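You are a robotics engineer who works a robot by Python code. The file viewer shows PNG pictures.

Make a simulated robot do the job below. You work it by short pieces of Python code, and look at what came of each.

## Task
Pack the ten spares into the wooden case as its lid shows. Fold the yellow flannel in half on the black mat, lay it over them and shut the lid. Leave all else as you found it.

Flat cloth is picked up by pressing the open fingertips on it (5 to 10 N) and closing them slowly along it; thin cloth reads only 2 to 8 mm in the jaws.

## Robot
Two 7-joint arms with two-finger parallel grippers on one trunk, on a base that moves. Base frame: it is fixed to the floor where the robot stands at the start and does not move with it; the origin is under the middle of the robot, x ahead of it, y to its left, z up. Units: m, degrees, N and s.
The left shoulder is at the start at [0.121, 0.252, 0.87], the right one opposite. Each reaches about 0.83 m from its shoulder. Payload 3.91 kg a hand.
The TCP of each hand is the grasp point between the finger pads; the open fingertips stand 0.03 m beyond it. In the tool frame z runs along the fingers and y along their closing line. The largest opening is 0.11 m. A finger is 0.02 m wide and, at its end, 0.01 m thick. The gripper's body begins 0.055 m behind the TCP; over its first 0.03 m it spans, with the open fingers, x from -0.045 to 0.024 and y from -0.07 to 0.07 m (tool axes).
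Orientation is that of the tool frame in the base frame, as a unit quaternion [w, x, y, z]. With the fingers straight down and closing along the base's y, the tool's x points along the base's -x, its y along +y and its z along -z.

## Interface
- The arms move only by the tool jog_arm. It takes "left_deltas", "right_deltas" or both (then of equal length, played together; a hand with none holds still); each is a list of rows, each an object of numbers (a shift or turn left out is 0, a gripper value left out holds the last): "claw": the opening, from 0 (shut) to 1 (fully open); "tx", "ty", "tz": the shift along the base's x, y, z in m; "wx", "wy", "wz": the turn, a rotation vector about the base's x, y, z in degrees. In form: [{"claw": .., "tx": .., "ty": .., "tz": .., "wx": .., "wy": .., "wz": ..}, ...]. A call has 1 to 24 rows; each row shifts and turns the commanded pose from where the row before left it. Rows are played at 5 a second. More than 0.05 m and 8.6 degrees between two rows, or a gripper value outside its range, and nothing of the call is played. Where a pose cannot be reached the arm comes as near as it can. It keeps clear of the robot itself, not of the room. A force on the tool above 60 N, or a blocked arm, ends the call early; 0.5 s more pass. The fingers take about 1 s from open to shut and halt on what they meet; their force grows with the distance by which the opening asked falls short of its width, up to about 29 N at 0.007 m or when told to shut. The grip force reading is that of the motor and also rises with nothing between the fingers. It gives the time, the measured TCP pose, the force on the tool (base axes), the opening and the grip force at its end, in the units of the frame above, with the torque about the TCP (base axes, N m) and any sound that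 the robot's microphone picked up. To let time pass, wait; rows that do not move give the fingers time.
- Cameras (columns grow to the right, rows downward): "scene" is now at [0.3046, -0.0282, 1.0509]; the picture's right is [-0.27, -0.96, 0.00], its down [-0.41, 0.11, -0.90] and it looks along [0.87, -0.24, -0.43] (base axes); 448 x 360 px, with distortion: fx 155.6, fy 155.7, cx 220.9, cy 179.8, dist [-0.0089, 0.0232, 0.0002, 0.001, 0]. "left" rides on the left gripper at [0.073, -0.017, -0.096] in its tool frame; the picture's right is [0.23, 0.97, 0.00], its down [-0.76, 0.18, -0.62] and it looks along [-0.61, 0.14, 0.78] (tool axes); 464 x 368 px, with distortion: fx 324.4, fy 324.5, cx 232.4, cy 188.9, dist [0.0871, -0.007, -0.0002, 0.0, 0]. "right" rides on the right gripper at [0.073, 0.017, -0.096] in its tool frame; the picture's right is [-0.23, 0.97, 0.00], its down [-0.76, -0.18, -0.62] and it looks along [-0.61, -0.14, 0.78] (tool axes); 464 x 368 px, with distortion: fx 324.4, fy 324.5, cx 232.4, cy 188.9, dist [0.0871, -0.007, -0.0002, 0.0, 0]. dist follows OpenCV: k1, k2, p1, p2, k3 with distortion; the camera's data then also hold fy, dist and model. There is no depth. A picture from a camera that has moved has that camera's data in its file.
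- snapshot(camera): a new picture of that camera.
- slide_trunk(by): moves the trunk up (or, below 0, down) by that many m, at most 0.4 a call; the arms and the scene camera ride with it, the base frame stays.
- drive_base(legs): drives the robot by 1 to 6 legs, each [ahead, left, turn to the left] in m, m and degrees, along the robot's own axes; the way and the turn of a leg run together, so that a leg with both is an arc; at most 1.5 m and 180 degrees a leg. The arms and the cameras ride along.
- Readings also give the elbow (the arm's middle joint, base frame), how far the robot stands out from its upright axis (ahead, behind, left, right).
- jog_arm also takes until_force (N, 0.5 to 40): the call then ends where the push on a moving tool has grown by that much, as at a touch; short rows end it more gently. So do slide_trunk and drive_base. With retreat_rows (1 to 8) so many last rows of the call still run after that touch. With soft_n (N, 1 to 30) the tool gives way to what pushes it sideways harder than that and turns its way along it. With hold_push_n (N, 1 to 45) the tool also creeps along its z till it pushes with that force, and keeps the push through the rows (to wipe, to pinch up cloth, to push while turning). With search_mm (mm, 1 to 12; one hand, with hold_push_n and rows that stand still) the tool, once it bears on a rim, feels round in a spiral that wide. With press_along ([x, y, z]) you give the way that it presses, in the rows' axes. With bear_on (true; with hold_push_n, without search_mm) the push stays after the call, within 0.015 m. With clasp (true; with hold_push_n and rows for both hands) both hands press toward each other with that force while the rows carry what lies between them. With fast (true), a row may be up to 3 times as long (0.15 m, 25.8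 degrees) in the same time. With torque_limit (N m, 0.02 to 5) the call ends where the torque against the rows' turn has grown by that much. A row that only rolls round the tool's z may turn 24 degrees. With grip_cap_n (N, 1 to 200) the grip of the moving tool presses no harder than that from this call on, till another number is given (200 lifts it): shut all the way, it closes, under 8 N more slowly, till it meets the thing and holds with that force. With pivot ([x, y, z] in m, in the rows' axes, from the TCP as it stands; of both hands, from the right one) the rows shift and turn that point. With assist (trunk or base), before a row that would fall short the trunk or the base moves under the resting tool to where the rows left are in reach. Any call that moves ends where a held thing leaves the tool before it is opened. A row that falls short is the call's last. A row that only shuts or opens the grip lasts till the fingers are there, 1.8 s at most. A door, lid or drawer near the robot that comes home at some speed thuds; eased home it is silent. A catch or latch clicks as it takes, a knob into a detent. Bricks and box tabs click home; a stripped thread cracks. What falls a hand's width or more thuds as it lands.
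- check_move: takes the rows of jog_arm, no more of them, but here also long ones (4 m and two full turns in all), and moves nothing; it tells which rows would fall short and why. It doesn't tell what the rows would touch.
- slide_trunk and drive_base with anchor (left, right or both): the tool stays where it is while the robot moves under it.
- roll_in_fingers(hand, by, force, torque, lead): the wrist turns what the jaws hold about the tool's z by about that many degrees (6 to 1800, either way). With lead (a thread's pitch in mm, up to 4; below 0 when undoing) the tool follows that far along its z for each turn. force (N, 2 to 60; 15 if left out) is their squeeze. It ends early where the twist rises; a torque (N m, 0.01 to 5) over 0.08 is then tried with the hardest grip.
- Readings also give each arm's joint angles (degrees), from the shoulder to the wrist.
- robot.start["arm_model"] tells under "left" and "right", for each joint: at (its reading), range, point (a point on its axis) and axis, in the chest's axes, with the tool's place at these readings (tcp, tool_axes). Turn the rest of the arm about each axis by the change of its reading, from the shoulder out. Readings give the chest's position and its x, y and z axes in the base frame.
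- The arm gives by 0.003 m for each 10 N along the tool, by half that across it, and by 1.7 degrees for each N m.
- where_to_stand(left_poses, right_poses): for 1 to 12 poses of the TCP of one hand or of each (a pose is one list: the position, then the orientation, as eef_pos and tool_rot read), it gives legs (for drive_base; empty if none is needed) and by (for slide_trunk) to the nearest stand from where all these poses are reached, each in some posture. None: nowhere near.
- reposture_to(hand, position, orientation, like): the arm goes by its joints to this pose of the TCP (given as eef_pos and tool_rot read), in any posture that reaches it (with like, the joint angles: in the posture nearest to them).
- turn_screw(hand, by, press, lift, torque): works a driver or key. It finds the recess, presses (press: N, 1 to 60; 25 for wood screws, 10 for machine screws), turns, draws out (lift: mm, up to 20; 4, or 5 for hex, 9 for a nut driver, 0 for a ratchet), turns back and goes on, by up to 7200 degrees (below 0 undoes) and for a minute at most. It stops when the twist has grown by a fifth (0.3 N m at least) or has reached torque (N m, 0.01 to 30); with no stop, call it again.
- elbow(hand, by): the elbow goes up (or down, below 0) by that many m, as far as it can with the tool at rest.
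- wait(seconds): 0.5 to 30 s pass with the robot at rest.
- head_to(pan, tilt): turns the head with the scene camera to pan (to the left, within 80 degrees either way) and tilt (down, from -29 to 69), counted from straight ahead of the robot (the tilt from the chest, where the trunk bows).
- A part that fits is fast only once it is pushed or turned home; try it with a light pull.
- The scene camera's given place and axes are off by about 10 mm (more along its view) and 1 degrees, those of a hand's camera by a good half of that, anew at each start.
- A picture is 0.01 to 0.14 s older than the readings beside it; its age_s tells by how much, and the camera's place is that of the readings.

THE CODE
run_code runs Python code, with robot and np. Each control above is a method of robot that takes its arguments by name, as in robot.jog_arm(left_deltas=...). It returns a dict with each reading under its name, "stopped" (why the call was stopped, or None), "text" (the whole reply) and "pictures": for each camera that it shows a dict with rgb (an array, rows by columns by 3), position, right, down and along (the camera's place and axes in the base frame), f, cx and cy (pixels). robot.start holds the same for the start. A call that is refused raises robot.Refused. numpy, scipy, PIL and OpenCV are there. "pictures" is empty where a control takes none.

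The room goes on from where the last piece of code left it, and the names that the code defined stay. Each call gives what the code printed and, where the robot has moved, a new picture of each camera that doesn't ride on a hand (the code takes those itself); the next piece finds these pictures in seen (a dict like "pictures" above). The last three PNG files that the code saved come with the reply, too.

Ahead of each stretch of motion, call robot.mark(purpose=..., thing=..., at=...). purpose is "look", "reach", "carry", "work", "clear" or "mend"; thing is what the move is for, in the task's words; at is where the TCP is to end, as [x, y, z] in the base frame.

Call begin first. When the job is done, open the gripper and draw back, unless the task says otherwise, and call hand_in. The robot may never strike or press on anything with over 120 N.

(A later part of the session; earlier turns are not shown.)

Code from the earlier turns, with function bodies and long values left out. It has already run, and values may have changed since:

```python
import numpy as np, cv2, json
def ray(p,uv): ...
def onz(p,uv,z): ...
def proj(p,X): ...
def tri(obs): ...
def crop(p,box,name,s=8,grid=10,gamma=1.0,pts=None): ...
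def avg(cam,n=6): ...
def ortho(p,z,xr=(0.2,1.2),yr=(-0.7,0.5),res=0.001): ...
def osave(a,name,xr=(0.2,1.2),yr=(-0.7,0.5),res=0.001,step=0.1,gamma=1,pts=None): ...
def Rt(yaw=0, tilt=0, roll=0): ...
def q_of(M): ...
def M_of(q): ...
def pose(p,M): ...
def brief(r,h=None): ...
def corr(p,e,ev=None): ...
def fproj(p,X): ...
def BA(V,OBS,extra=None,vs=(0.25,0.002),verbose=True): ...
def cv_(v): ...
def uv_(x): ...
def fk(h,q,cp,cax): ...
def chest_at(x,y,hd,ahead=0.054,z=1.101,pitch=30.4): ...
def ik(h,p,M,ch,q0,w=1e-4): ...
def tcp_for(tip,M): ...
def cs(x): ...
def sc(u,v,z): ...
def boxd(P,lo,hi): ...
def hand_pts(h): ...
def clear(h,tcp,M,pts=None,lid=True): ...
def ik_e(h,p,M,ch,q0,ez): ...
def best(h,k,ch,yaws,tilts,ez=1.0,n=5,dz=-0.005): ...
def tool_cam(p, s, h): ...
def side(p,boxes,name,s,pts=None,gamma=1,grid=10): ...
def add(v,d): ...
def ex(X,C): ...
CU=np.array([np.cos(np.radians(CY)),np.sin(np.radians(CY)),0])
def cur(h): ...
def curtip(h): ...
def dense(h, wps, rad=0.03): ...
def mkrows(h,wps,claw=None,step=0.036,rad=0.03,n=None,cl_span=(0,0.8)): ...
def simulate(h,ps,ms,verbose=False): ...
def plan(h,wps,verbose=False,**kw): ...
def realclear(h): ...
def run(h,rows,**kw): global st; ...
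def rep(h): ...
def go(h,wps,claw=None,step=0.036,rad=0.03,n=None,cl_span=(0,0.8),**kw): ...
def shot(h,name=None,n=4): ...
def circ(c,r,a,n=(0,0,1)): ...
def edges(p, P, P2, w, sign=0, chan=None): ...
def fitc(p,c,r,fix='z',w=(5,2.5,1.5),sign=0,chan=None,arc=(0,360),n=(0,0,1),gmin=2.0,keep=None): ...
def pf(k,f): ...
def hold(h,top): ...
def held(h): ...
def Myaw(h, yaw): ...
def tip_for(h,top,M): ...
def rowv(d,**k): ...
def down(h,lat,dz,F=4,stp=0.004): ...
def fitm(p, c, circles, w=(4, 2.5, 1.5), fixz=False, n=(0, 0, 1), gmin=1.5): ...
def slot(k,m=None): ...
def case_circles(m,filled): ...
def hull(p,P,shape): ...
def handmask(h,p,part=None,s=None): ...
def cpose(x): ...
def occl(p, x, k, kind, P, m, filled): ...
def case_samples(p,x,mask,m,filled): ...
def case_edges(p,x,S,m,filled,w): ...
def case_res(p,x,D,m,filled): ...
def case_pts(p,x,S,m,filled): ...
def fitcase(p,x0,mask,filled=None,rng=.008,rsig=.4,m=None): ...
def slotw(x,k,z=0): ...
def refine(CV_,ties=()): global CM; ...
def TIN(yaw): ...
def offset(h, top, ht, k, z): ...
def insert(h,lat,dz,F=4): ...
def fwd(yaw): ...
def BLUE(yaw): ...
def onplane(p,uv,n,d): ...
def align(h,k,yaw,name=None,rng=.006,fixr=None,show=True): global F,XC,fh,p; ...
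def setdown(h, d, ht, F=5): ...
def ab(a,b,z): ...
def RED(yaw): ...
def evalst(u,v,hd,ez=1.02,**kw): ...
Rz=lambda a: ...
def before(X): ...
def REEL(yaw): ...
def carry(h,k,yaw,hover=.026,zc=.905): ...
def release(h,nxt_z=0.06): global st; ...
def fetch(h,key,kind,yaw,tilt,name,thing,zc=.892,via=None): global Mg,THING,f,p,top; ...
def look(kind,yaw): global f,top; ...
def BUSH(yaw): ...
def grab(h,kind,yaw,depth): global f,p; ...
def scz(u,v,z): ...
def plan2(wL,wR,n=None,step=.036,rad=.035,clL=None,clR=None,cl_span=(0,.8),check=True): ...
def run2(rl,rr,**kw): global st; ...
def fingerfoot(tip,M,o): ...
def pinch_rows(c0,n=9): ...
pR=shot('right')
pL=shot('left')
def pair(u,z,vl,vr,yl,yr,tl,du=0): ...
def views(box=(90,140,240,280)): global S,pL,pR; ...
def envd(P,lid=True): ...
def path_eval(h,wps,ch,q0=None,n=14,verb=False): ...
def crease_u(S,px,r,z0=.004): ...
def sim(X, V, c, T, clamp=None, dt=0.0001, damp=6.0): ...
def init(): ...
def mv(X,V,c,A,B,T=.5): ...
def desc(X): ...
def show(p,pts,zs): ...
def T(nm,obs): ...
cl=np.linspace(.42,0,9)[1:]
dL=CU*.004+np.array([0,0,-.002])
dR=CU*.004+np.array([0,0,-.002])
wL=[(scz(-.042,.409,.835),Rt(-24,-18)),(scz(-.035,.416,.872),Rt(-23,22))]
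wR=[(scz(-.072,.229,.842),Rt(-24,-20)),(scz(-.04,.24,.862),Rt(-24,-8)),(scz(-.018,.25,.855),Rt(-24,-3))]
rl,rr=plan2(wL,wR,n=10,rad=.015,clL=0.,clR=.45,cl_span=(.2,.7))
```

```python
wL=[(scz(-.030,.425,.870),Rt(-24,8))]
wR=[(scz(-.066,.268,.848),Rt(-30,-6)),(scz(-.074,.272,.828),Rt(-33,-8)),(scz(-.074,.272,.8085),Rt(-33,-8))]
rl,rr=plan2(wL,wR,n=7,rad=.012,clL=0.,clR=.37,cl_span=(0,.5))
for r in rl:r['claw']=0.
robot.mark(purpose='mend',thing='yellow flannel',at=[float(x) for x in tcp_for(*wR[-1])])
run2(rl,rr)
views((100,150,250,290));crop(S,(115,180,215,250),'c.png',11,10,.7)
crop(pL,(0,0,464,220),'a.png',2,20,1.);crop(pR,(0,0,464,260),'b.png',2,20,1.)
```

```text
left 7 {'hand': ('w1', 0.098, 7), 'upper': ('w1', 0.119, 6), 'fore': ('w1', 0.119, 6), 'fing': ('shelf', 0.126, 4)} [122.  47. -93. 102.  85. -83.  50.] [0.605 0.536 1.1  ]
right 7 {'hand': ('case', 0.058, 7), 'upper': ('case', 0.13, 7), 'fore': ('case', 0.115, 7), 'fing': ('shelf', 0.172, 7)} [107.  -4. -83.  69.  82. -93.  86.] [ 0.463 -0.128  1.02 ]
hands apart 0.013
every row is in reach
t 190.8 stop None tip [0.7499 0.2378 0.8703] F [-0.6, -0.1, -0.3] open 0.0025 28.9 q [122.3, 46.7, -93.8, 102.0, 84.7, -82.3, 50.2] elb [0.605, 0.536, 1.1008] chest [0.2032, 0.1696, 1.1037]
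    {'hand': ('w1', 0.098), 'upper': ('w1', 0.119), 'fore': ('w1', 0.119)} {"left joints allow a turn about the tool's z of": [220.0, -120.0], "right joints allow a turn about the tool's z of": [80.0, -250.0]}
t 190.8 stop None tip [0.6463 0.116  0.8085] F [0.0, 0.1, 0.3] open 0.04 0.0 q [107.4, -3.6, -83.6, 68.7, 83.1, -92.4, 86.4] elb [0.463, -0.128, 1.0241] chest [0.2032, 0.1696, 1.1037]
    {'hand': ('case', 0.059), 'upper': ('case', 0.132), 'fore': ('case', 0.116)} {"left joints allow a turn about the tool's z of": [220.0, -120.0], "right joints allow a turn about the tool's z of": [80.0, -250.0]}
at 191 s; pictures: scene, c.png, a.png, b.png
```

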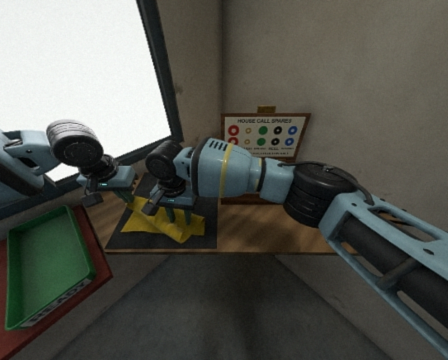

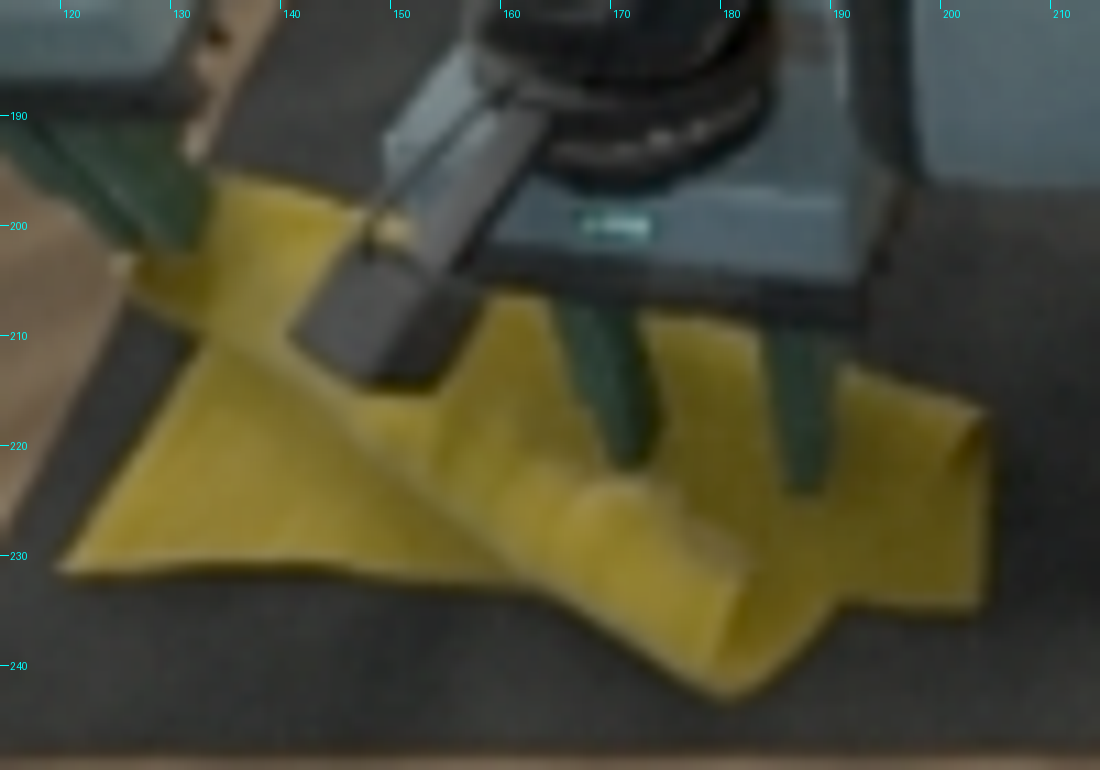

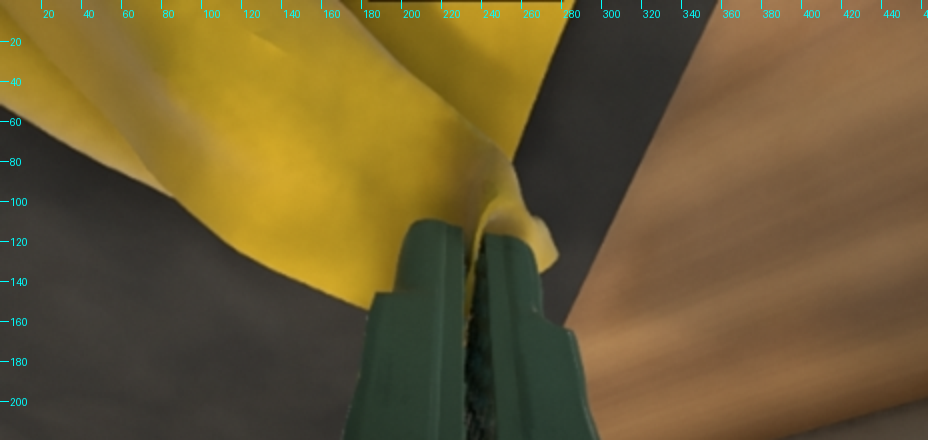

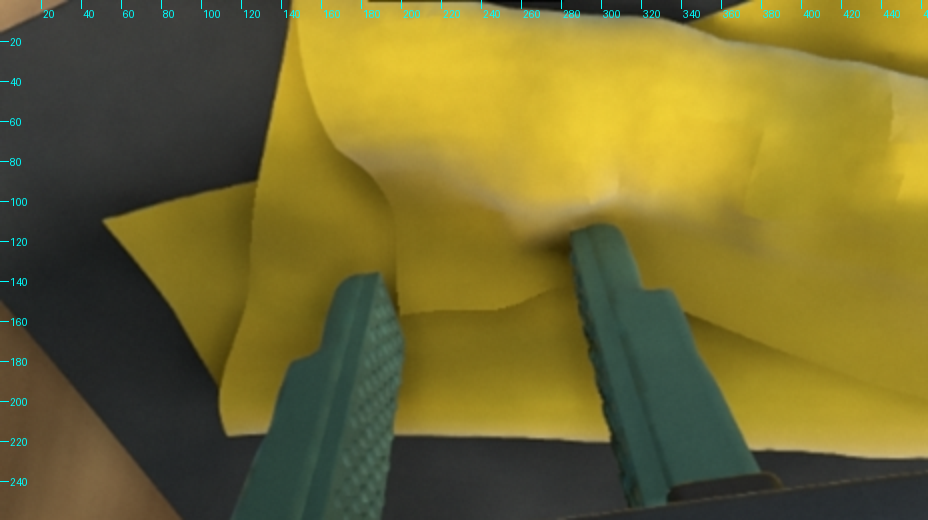

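```python
pL4,pR4,S4=pL,pR,S
print('right');show(pR,[('corner',(199,156)),('side',(197,110)),('side',(187,90)),('side',(168,74)),('side',(150,20)),('edge',(250,153)),('edge',(350,158)),('midside',(125,130)),('NR',(51,109)),('crease',(113,217)),('crease',(300,220))],(.802,.807,.812,.822))
print('scene');show(S,[('corner',(184,222)),('side',(182,232)),('2ndR',(180,242.5)),('NR',(203.5,234.5))],(.808,.815,.825,.835))
p,M=cur('right')
for s in(-1,1): print([cs(p+M@np.array([x,s*.02,.03]))[0].round(4) for x in(-.01,.01)])
crop(pR,(100,0,400,240),'b.png',4,20,1.2)
```

```text
right
corner [(-0.073, 0.25), (-0.075, 0.252), (-0.077, 0.253), (-0.08, 0.256)]
side [(-0.093, 0.258), (-0.094, 0.26), (-0.096, 0.261), (-0.098, 0.263)]
side [(-0.102, 0.258), (-0.103, 0.259), (-0.104, 0.26), (-0.106, 0.263)]
side [(-0.111, 0.253), (-0.112, 0.255), (-0.112, 0.256), (-0.113, 0.259)]
side [(-0.13, 0.256), (-0.13, 0.257), (-0.13, 0.259), (-0.13, 0.261)]
edge [(-0.066, 0.273), (-0.068, 0.274), (-0.07, 0.275), (-0.074, 0.276)]
edge [(-0.047, 0.316), (-0.05, 0.315), (-0.053, 0.314), (-0.058, 0.313)]
midside [(-0.096, 0.224), (-0.097, 0.226), (-0.098, 0.229), (-0.1, 0.234)]
NR [(-0.115, 0.199), (-0.116, 0.202), (-0.116, 0.206), (-0.117, 0.212)]
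crease [(-0.056, 0.193), (-0.059, 0.196), (-0.061, 0.2), (-0.066, 0.207)]
crease [(-0.02, 0.285), (-0.024, 0.285), (-0.028, 0.286), (-0.035, 0.286)]
scene
corner [(-0.073, 0.263), (-0.077, 0.261), (-0.082, 0.258), (-0.088, 0.256)]
side [(-0.106, 0.263), (-0.109, 0.261), (-0.114, 0.259), (-0.119, 0.256)]
2ndR [(-0.138, 0.263), (-0.141, 0.261), (-0.145, 0.259), (-0.149, 0.256)]
NR [(-0.113, 0.198), (-0.117, 0.197), (-0.122, 0.196), (-0.126, 0.195)]
[array([-0.0667,  0.2507,  0.0041]), array([-0.0863,  0.2536,  0.0068])]
[array([-0.0608,  0.2902,  0.0041]), array([-0.0804,  0.2932,  0.0068])]
at 191 s; pictures: b.png
```

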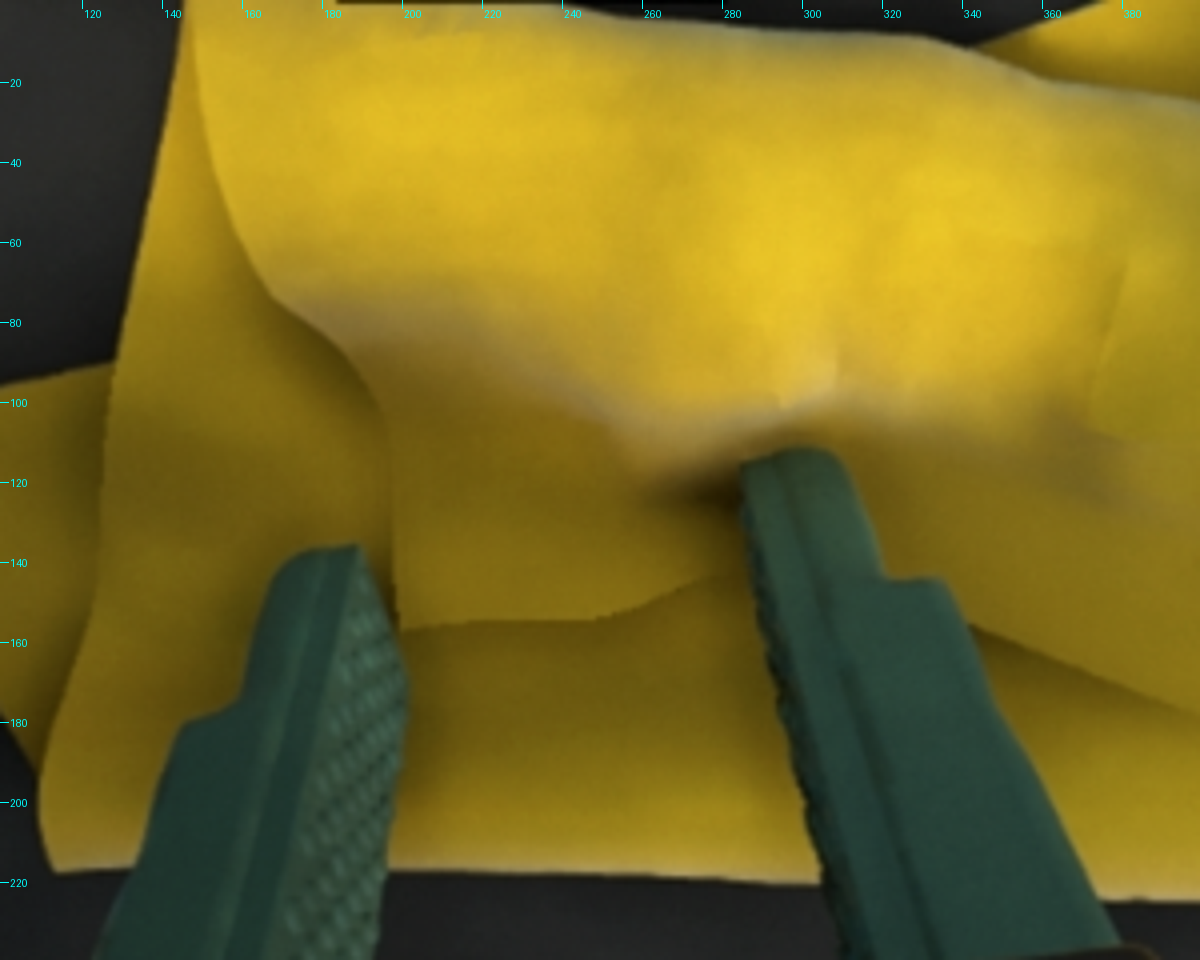

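```python
wL=[(scz(-.005,.417,.866),Rt(-24,4))]
wR=[(scz(-.070,.271,.8073),Rt(-33,-7)),(scz(-.030,.260,.8073),Rt(-30,-5))]
rl,rr=plan2(wL,wR,n=8,rad=.004)
for r in rl:r['claw']=0.
robot.mark(purpose='mend',thing='yellow flannel',at=[float(x) for x in tcp_for(*wR[-1])])
run2(rl,rr)
views((100,150,250,290));crop(S,(115,180,215,250),'c.png',11,10,.7)
crop(pL,(0,0,464,220),'a.png',2,20,1.);crop(pR,(0,0,464,260),'b.png',2,20,1.)
```

```text
left 8 {'hand': ('w1', 0.082, 7), 'upper': ('w1', 0.119, 0), 'fore': ('w1', 0.114, 8), 'fing': ('shelf', 0.126, 0)} [122.  41. -94.  92.  88. -85.  45.] [0.618 0.502 1.099]
right 8 {'hand': ('case', 0.044, 7), 'upper': ('case', 0.132, 0), 'fore': ('case', 0.111, 7), 'fing': ('shelf', 0.176, 0)} [109.  -4. -84.  61.  82. -91.  77.] [ 0.465 -0.126  1.032]
hands apart 0.017
every row is in reach
t 192.7 stop None tip [0.7682 0.2189 0.8655] F [0.1, 0.0, -0.3] open 0.0025 29.0 q [121.5, 40.3, -93.4, 91.4, 88.1, -84.9, 45.3] elb [0.6179, 0.501, 1.098] chest [0.2033, 0.1695, 1.1037]
    {'hand': ('w1', 0.082), 'upper': ('w1', 0.12), 'fore': ('w1', 0.115)} {"left joints allow a turn about the tool's z of": [210.0, -120.0], "right joints allow a turn about the tool's z of": [90.0, -250.0]}
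t 192.7 stop None tip [0.6805 0.0879 0.8076] F [-0.2, 0.6, 0.7] open 0.04 0.0 q [108.4, -4.1, -83.4, 61.4, 81.4, -91.8, 77.1] elb [0.4649, -0.1261, 1.0302] chest [0.2033, 0.1695, 1.1037]
    {'hand': ('case', 0.043), 'upper': ('case', 0.136), 'fore': ('case', 0.11)} {"left joints allow a turn about the tool's z of": [210.0, -120.0], "right joints allow a turn about the tool's z of": [90.0, -250.0]}
at 193 s; pictures: scene, c.png, a.png, b.png
```

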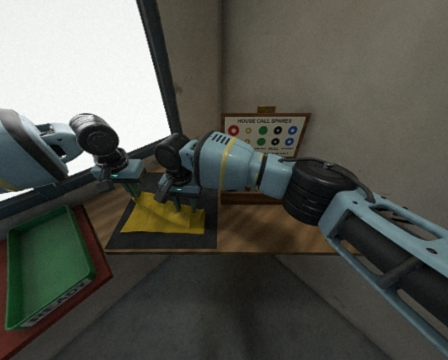

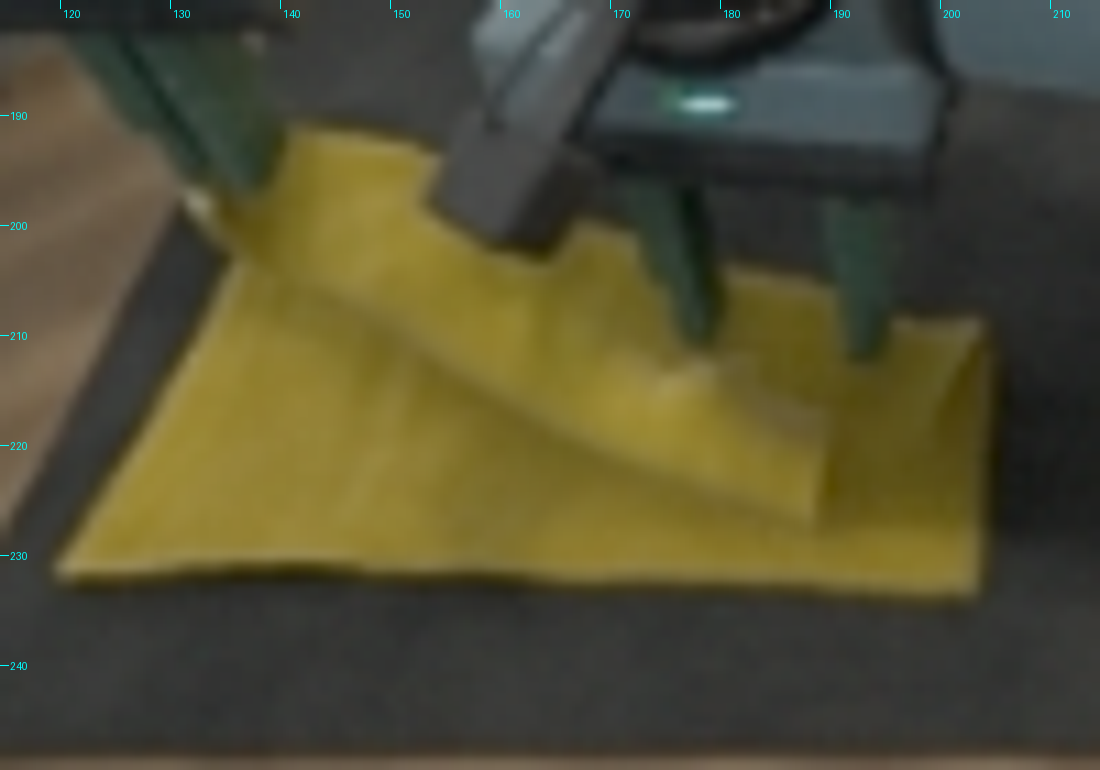

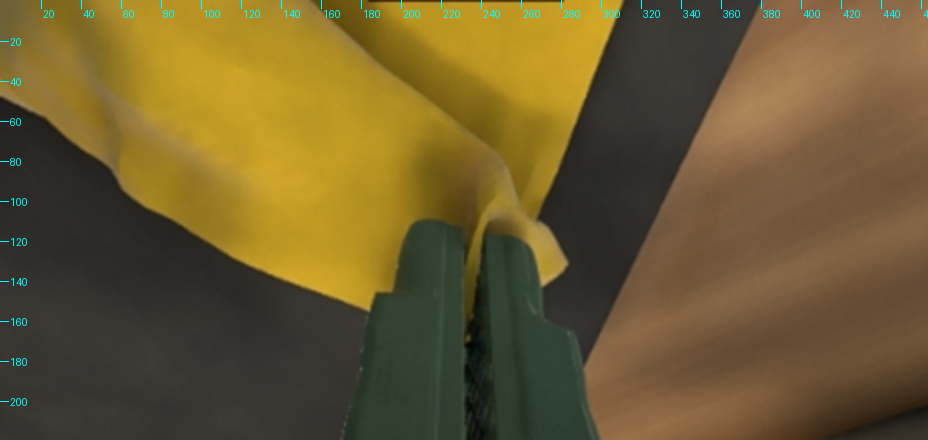

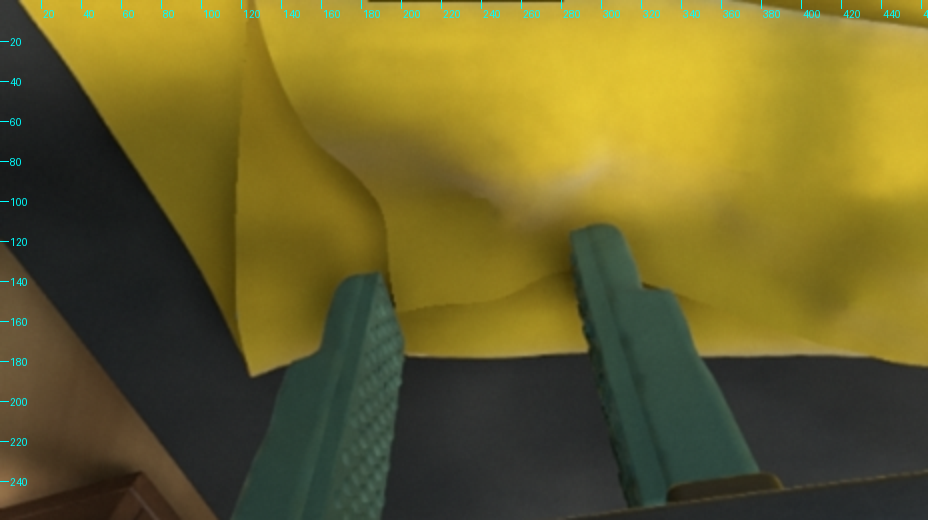

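```python
wL=[(scz(.075,.414,.852),Rt(-24,4))]
wR=[(scz(-.005,.256,.8065),Rt(-28,4)),(scz(.016,.252,.805),Rt(-27,6)),(scz(.030,.249,.7995),Rt(-26,6)),(scz(.066,.243,.7988),Rt(-25,6))]
rl,rr=plan2(wL,wR,n=14,rad=.004)
for r in rl:r['claw']=0.
robot.mark(purpose='mend',thing='yellow flannel',at=[float(x) for x in tcp_for(*wR[-1])])
run2(rl,rr)
views((100,150,250,290));crop(S,(115,170,215,245),'c.png',11,10,.7)
crop(pL,(0,0,464,220),'a.png',2,20,1.);crop(pR,(0,0,464,260),'b.png',2,20,1.)
```

```text
left 14 {'hand': ('w1', 0.027, 14), 'upper': ('w1', 0.12, 0), 'fore': ('w1', 0.06, 14), 'fing': ('w1', 0.086, 14)} [120.  28. -93.  66.  89. -83.  33.] [0.632 0.429 1.089]
right 14 {'hand': ('case', 0.03, 13), 'upper': ('case', 0.136, 0), 'fore': ('case', 0.101, 13), 'fing': ('lid', 0.119, 14)} [111.  -8. -87.  44.  75. -83.  59.] [ 0.47  -0.104  1.041]
hands apart 0.016
every row is in reach
t 196.0 stop None tip [0.8406 0.1838 0.8523] F [-0.6, -0.2, -0.2] open 0.0025 28.5 q [120.0, 27.9, -93.4, 66.4, 88.8, -83.1, 32.8] elb [0.6318, 0.4301, 1.089] chest [0.2034, 0.1695, 1.1024]
    {'hand': ('w1', 0.028), 'upper': ('w1', 0.132), 'fore': ('w1', 0.061)} {"left joints allow a turn about the tool's z of": [200.0, -140.0], "right joints allow a turn about the tool's z of": [110.0, -230.0]}
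t 196.0 stop None tip [0.7618 0.0316 0.7985] F [-0.1, -0.1, 0.0] open 0.04 0.1 q [110.8, -7.8, -86.5, 44.5, 74.5, -83.4, 59.1] elb [0.47, -0.1049, 1.0399] chest [0.2034, 0.1695, 1.1024]
    {'hand': ('case', 0.03), 'upper': ('case', 0.147), 'fore': ('case', 0.101)} {"left joints allow a turn about the tool's z of": [200.0, -140.0], "right joints allow a turn about the tool's z of": [110.0, -230.0]}
at 196 s; pictures: scene, c.png, a.png, b.png
```

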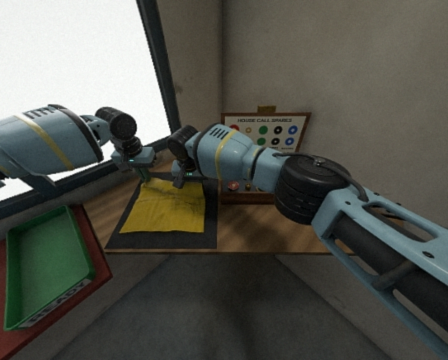

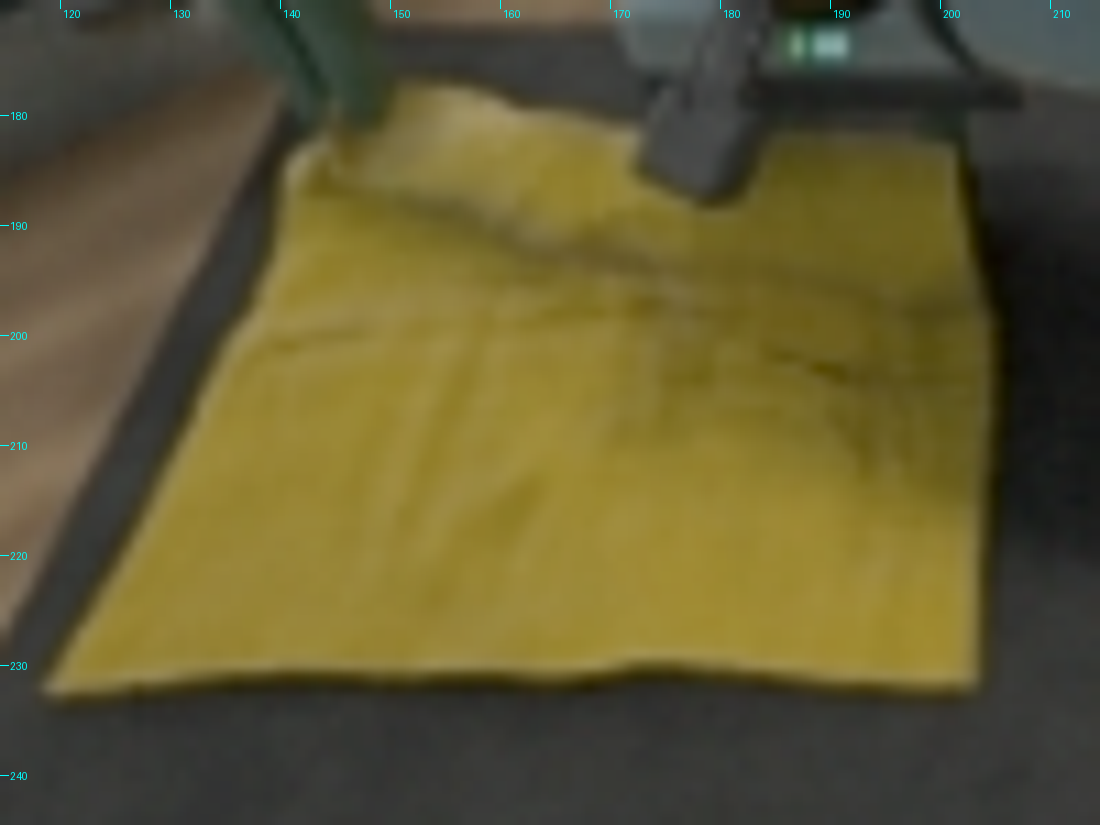

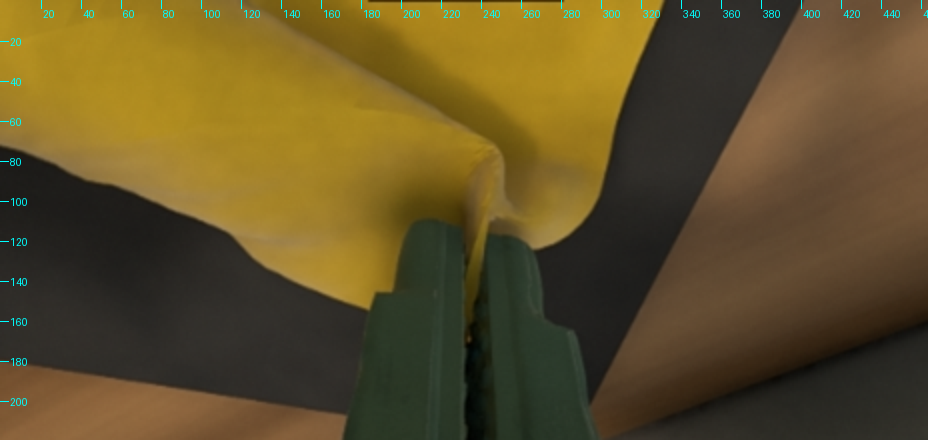

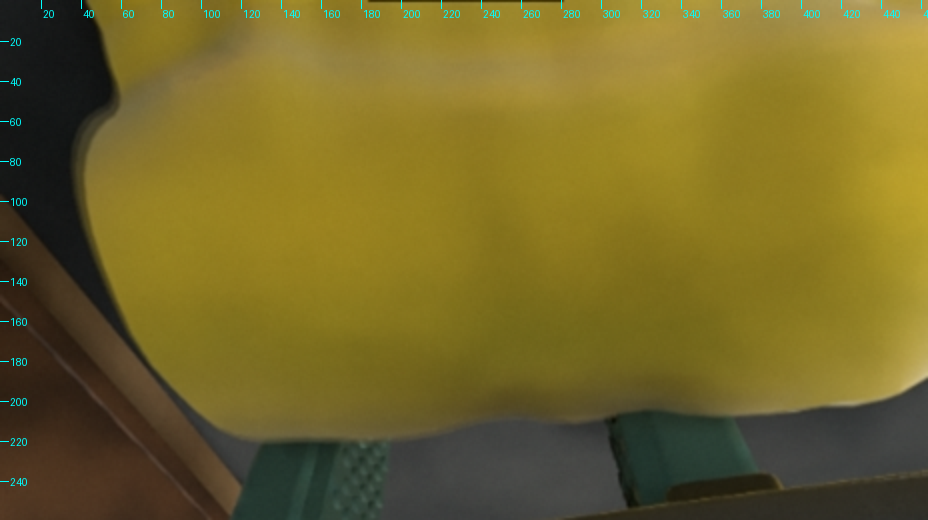

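```python
wR=[(scz(.122,.236,.7985),Rt(-24,10))]
rows=plan('right',wR,n=9)
rows=[{'claw':.37}]*2+rows
robot.mark(purpose='mend',thing='yellow flannel',at=[float(x) for x in tcp_for(*wR[-1])])
st=robot.jog_arm(right_deltas=rows,hold_push_n=2.5,press_along=[0,0,-1]);rep('right');print(cs(curtip('right')))
views((100,150,250,290));crop(S,(115,165,215,245),'c.png',11,10,.7)
crop(pL,(0,0,464,220),'a.png',2,20,1.);crop(pR,(0,0,464,260),'b.png',2,20,1.)
```

```text
rows 9 {'hand': ('case', 0.022, 8), 'upper': ('case', 0.147, 0), 'fore': ('lid', 0.085, 9), 'fing': ('lid', 0.073, 9)} [112. -21. -86.  11.  75. -76.  39.] [ 0.469 -0.027  1.052]
right hand would fall short: row 8 (row 8: the arm would meet the robot's body; short by 0.005 m and 0.0 degrees; the last pose is in reach with the trunk moved by -0.05 m; with assist the robot looks for a place from which the rows are in reach)
t 198.4 stop None tip [0.8005 0.0074 0.7979] F [-4.1, 1.5, 5.0] open 0.04 0.1 q [111.6, -17.5, -84.8, 19.4, 73.6, -78.3, 44.0] elb [0.471, -0.0489, 1.0481] chest [0.2028, 0.1699, 1.1026]
    {'hand': ('case', 0.023), 'upper': ('tab', 0.159), 'fore': ('lid', 0.091)} {'right hand out of reach, approached as far as the arm can': "row 9 (row 9: the arm would meet the robot's body; short by 0.001 m and 0.0 degrees)", "right joints allow a turn about the tool's z of": [0.0, -210.0]}
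[[ 0.1117  0.2368 -0.0051]]
at 198 s; pictures: scene, c.png, a.png, b.png
```

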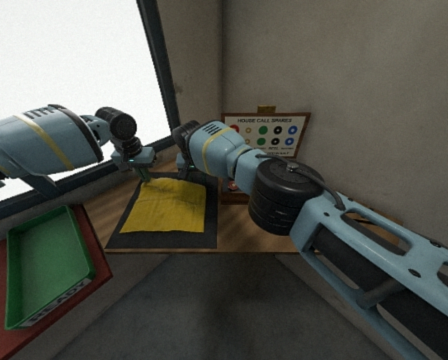

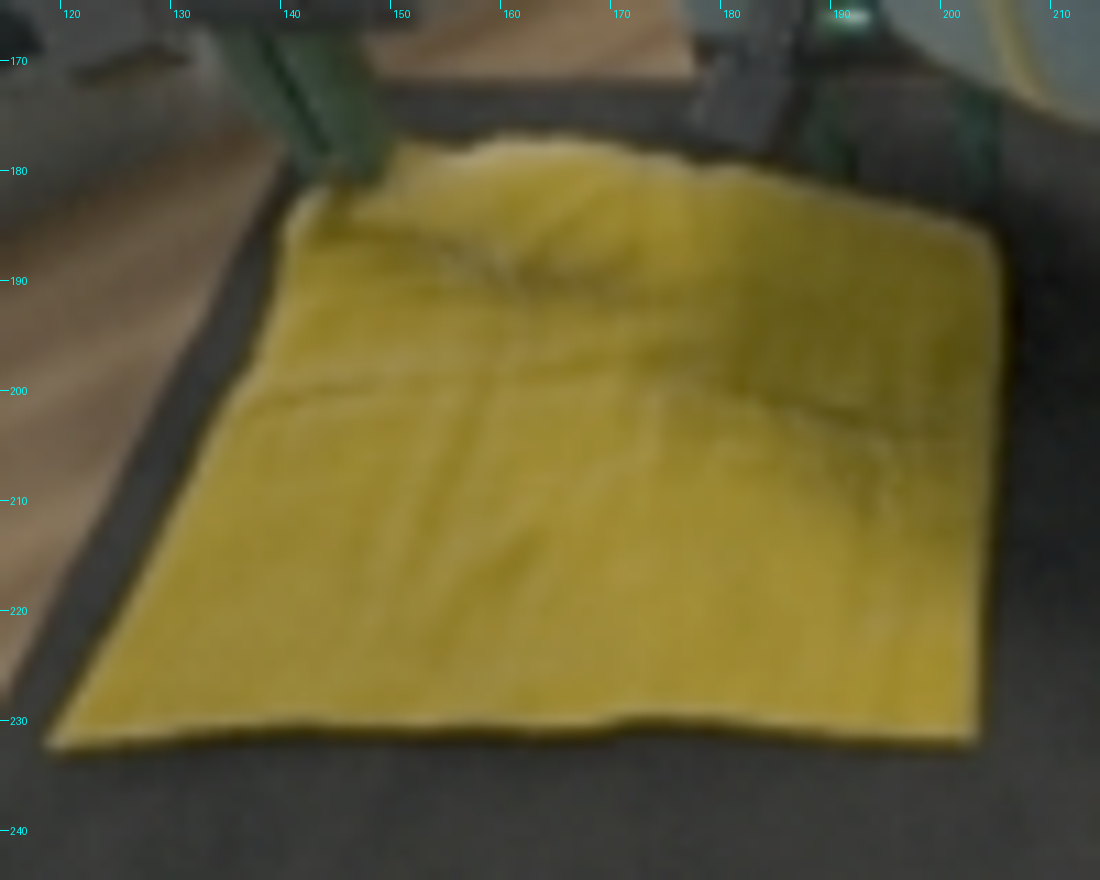

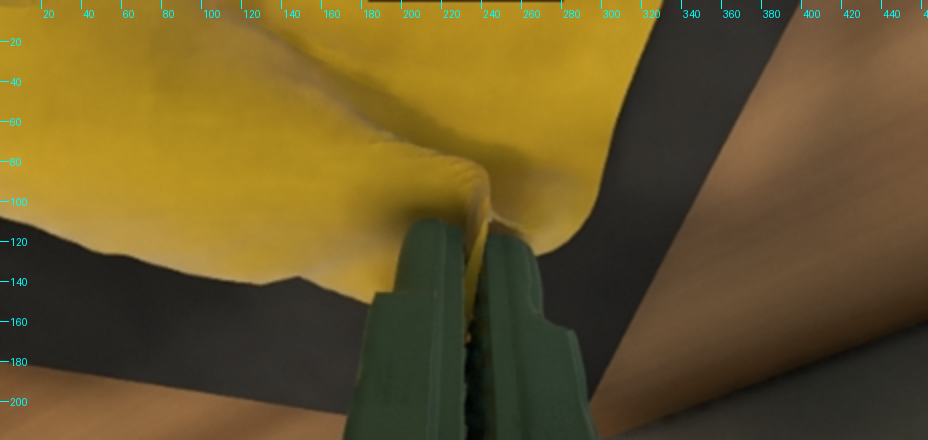

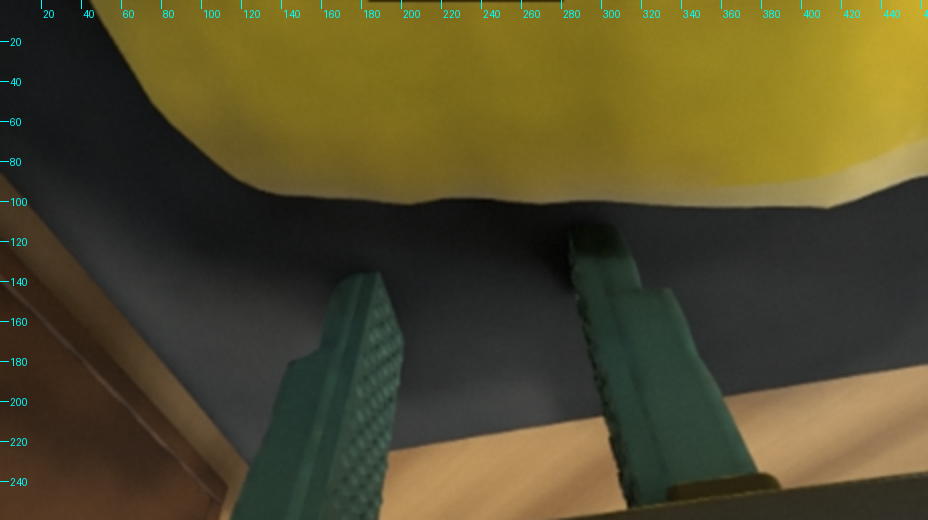

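```python
print([cs(onz(S,px,z))[0].round(3) for px,z in(((203.3,232),.808),((119,232.3),.808),((204,186),.825),((180,179.5),.825))],[cs(onz(pR,px,.815))[0].round(3) for px in((140,96),(300,100),(410,103))])
wR=[(scz(.112,.237,.835),Rt(-24,12)),(scz(.07,.245,.865),Rt(-24,10)),(scz(-.04,.262,.845),Rt(-24,2)),(scz(-.055,.262,.825),Rt(-24,0)),(scz(-.055,.262,.805),Rt(-24,0))]
rows=plan('right',wR,claw=.62,step=.03,rad=.02)
robot.mark(purpose='mend',thing='yellow flannel',at=[float(x) for x in tcp_for(*wR[-1])])
run('right',rows)
st=robot.jog_arm(right_deltas=[{'claw':.62}]*5,hold_push_n=4,press_along=[0,0,-1]);rep('right');print(cs(curtip('right')))
views((100,150,250,290));crop(S,(115,165,215,245),'c.png',11,10,.7)
crop(pL,(0,0,464,220),'a.png',2,20,1.);crop(pR,(0,0,464,260),'b.png',2,20,1.)
```

```text
[array([-0.106,  0.199,  0.005]), array([-0.108,  0.452,  0.005]), array([0.065, 0.21 , 0.022]), array([0.099, 0.305, 0.022])] [array([0.071, 0.211, 0.012]), array([0.084, 0.262, 0.012]), array([0.095, 0.298, 0.012])]
rows 10 {'hand': ('case', 0.023, 0), 'upper': ('case', 0.132, 10), 'fore': ('lid', 0.091, 0), 'fing': ('lid', 0.079, 1)} [108.  -2. -85.  73.  77. -91.  80.] [ 0.462 -0.138  1.026]
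every row is in reach
t 200.9 stop None tip [0.6598 0.0991 0.8034] F [0.0, 0.0, 0.0] open 0.067 0.0 q [108.2, -1.8, -85.6, 73.0, 76.7, -90.9, 79.8] elb [0.462, -0.1388, 1.025] chest [0.2034, 0.1693, 1.1024]
    {'hand': ('case', 0.051), 'upper': ('case', 0.131), 'fore': ('case', 0.118)} {"right joints allow a turn about the tool's z of": [110.0, -250.0]}
t 202.0 stop None tip [0.6599 0.0988 0.7998] F [-0.3, -0.1, 4.2] open 0.067 0.0 q [107.9, -1.8, -85.7, 72.8, 76.3, -90.6, 79.7] elb [0.4622, -0.1381, 1.023] chest [0.2031, 0.1694, 1.1025]
    {'hand': ('case', 0.049), 'upper': ('case', 0.13), 'fore': ('case', 0.116)} {'left_mean force': [-0.09, 0.1, -0.18], 'right_mean force': [-0.13, 0.01, 1.56], "right joints allow a turn about the tool's z of": [110.0, -250.0]}
[[-0.0541  0.2619 -0.0032]]
at 202 s; pictures: scene, c.png, a.png, b.png
```

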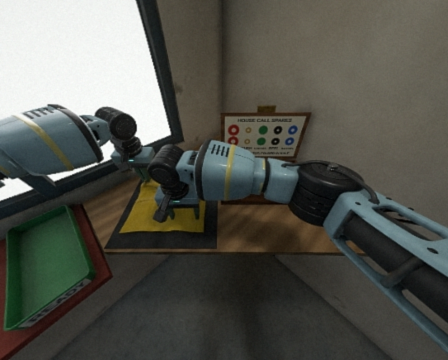

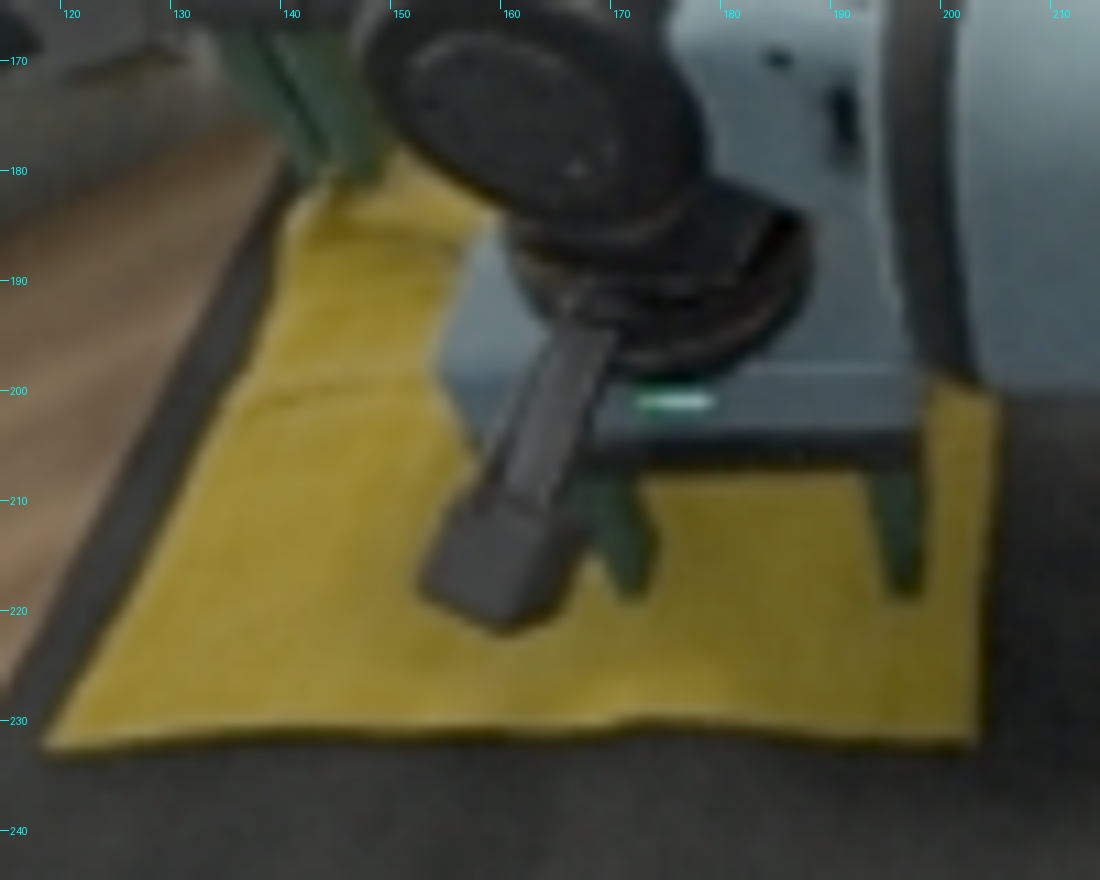

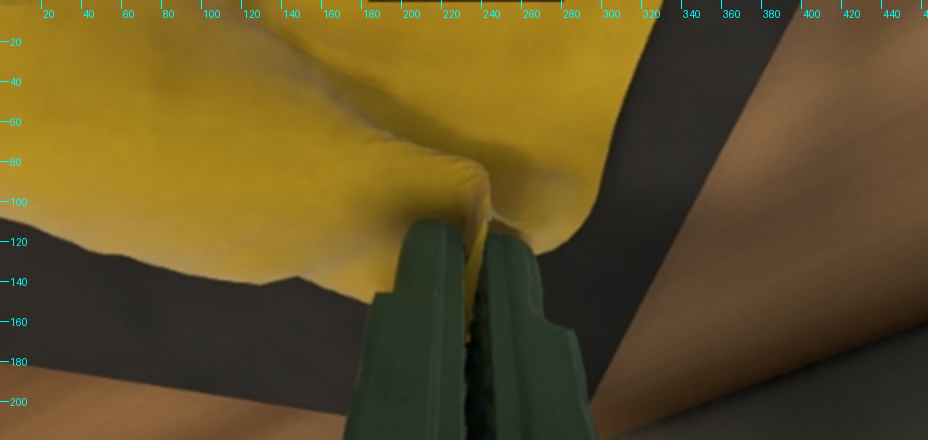

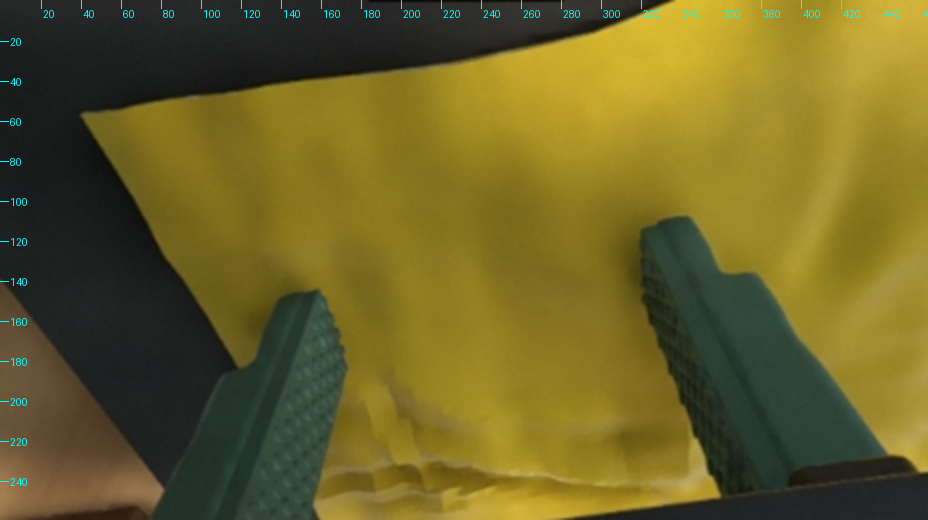

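```python
n=10;w=np.ones(n);w[0]=.5;w[-1]=.4;w/=w.sum()
dR=-CU*.092+np.array([0,0,-.0003]);dL=-CU*.055+np.array([0,0,.006])
rl=[rowv(dL*a,claw=0.) for a in w];rr=[rowv(dR*a) for a in w]
print(robot.check_move(left_deltas=rl,right_deltas=rr)['text'])
robot.mark(purpose='mend',thing='yellow flannel',at=[float(x) for x in cur('right')[0]+dR])
run2(rl,rr);print(cs(curtip('right')))
views((100,150,250,290));crop(S,(105,175,215,265),'c.png',10,10,.7)
crop(pL,(0,0,464,220),'a.png',2,20,1.);crop(pR,(0,0,464,260),'b.png',2,20,1.)
```

```text
every row is in reach
t 204.4 stop None tip [0.7908 0.207  0.8588] F [-0.8, 0.0, -0.4] open 0.0025 28.8 q [120.5, 36.9, -92.7, 84.7, 87.4, -84.4, 42.1] elb [0.6239, 0.4809, 1.0919] chest [0.2035, 0.1692, 1.1026]
    {'hand': ('w1', 0.066), 'upper': ('w1', 0.122), 'fore': ('w1', 0.099)} {"left joints allow a turn about the tool's z of": [210.0, -130.0], "right joints allow a turn about the tool's z of": [80.0, -270.0]}
t 204.4 stop None tip [0.5791 0.1365 0.8009] F [4.2, -2.2, 5.7] open 0.067 0.0 q [105.8, 0.0, -87.0, 91.6, 74.9, -93.2, 96.4] elb [0.4571, -0.148, 1.0099] chest [0.2035, 0.1692, 1.1026]
    {'hand': ('tab', 0.075), 'upper': ('tab', 0.121), 'fore': ('tab', 0.121)} {"left joints allow a turn about the tool's z of": [210.0, -130.0], "right joints allow a turn about the tool's z of": [80.0, -270.0]}
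[[-0.1433  0.2628 -0.0021]]
at 205 s; pictures: scene, c.png, a.png, b.png
```

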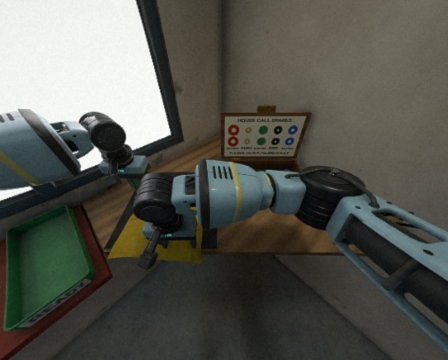

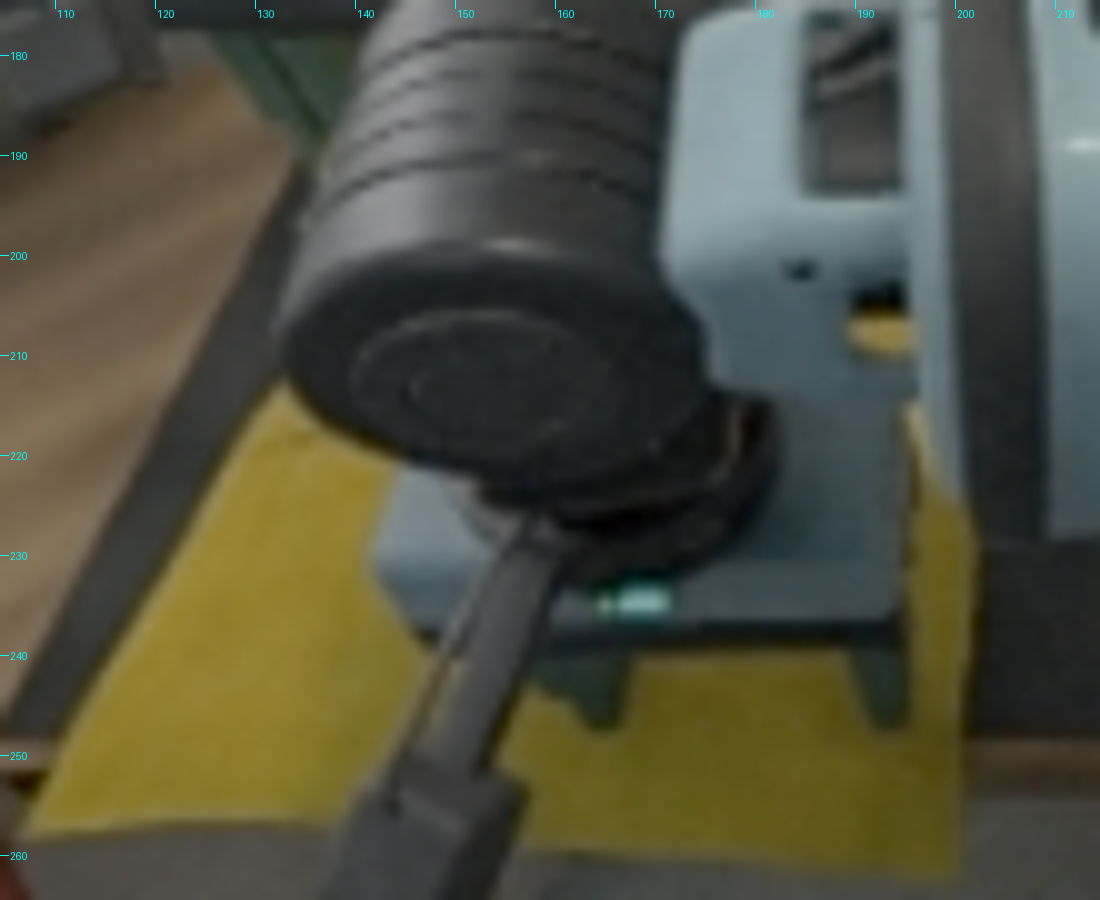

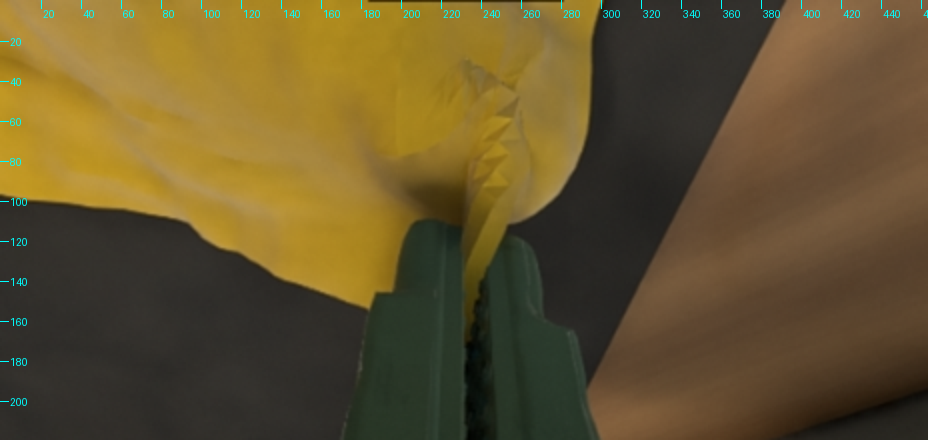

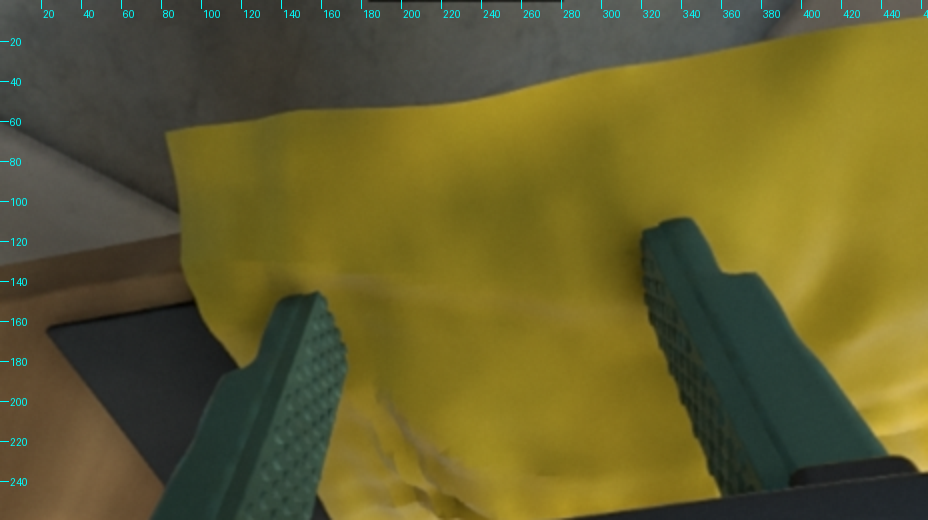

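```python
wR=[(scz(-.143,.262,.825),Rt(-24,0)),(scz(-.10,.25,.865),Rt(-24,0)),(scz(-.0,.24,.875),Rt(-24,-8))]
rows=plan('right',wR,claw=.42,step=.03,rad=.02)
robot.mark(purpose='mend',thing='yellow flannel',at=[float(x) for x in tcp_for(*wR[-1])])
run('right',rows)
views((100,150,250,290));crop(S,(105,175,215,265),'c.png',10,10,.7)
crop(pL,(0,0,464,220),'a.png',2,20,1.);crop(pR,(0,0,464,260),'b.png',2,20,1.)
```

```text
rows 8 {'hand': ('tab', 0.075, 0), 'upper': ('tab', 0.12, 0), 'fore': ('tab', 0.12, 0), 'fing': ('shelf', 0.125, 0)} [ 115.   -5.  -79.   53.   86. -100.   64.] [ 0.471 -0.124  1.066]
every row is in reach
t 206.6 stop None tip [0.698  0.0571 0.8716] F [-0.4, 0.2, -0.2] open 0.0461 0.1 q [114.5, -4.8, -78.7, 53.1, 86.0, -99.9, 63.2] elb [0.4699, -0.1242, 1.0642] chest [0.2035, 0.1693, 1.1021]
    {'hand': ('case', 0.088), 'upper': ('case', 0.161), 'fore': ('lid', 0.142)} {"right joints allow a turn about the tool's z of": [110.0, -230.0]}
at 207 s; pictures: scene, c.png, a.png, b.png
```

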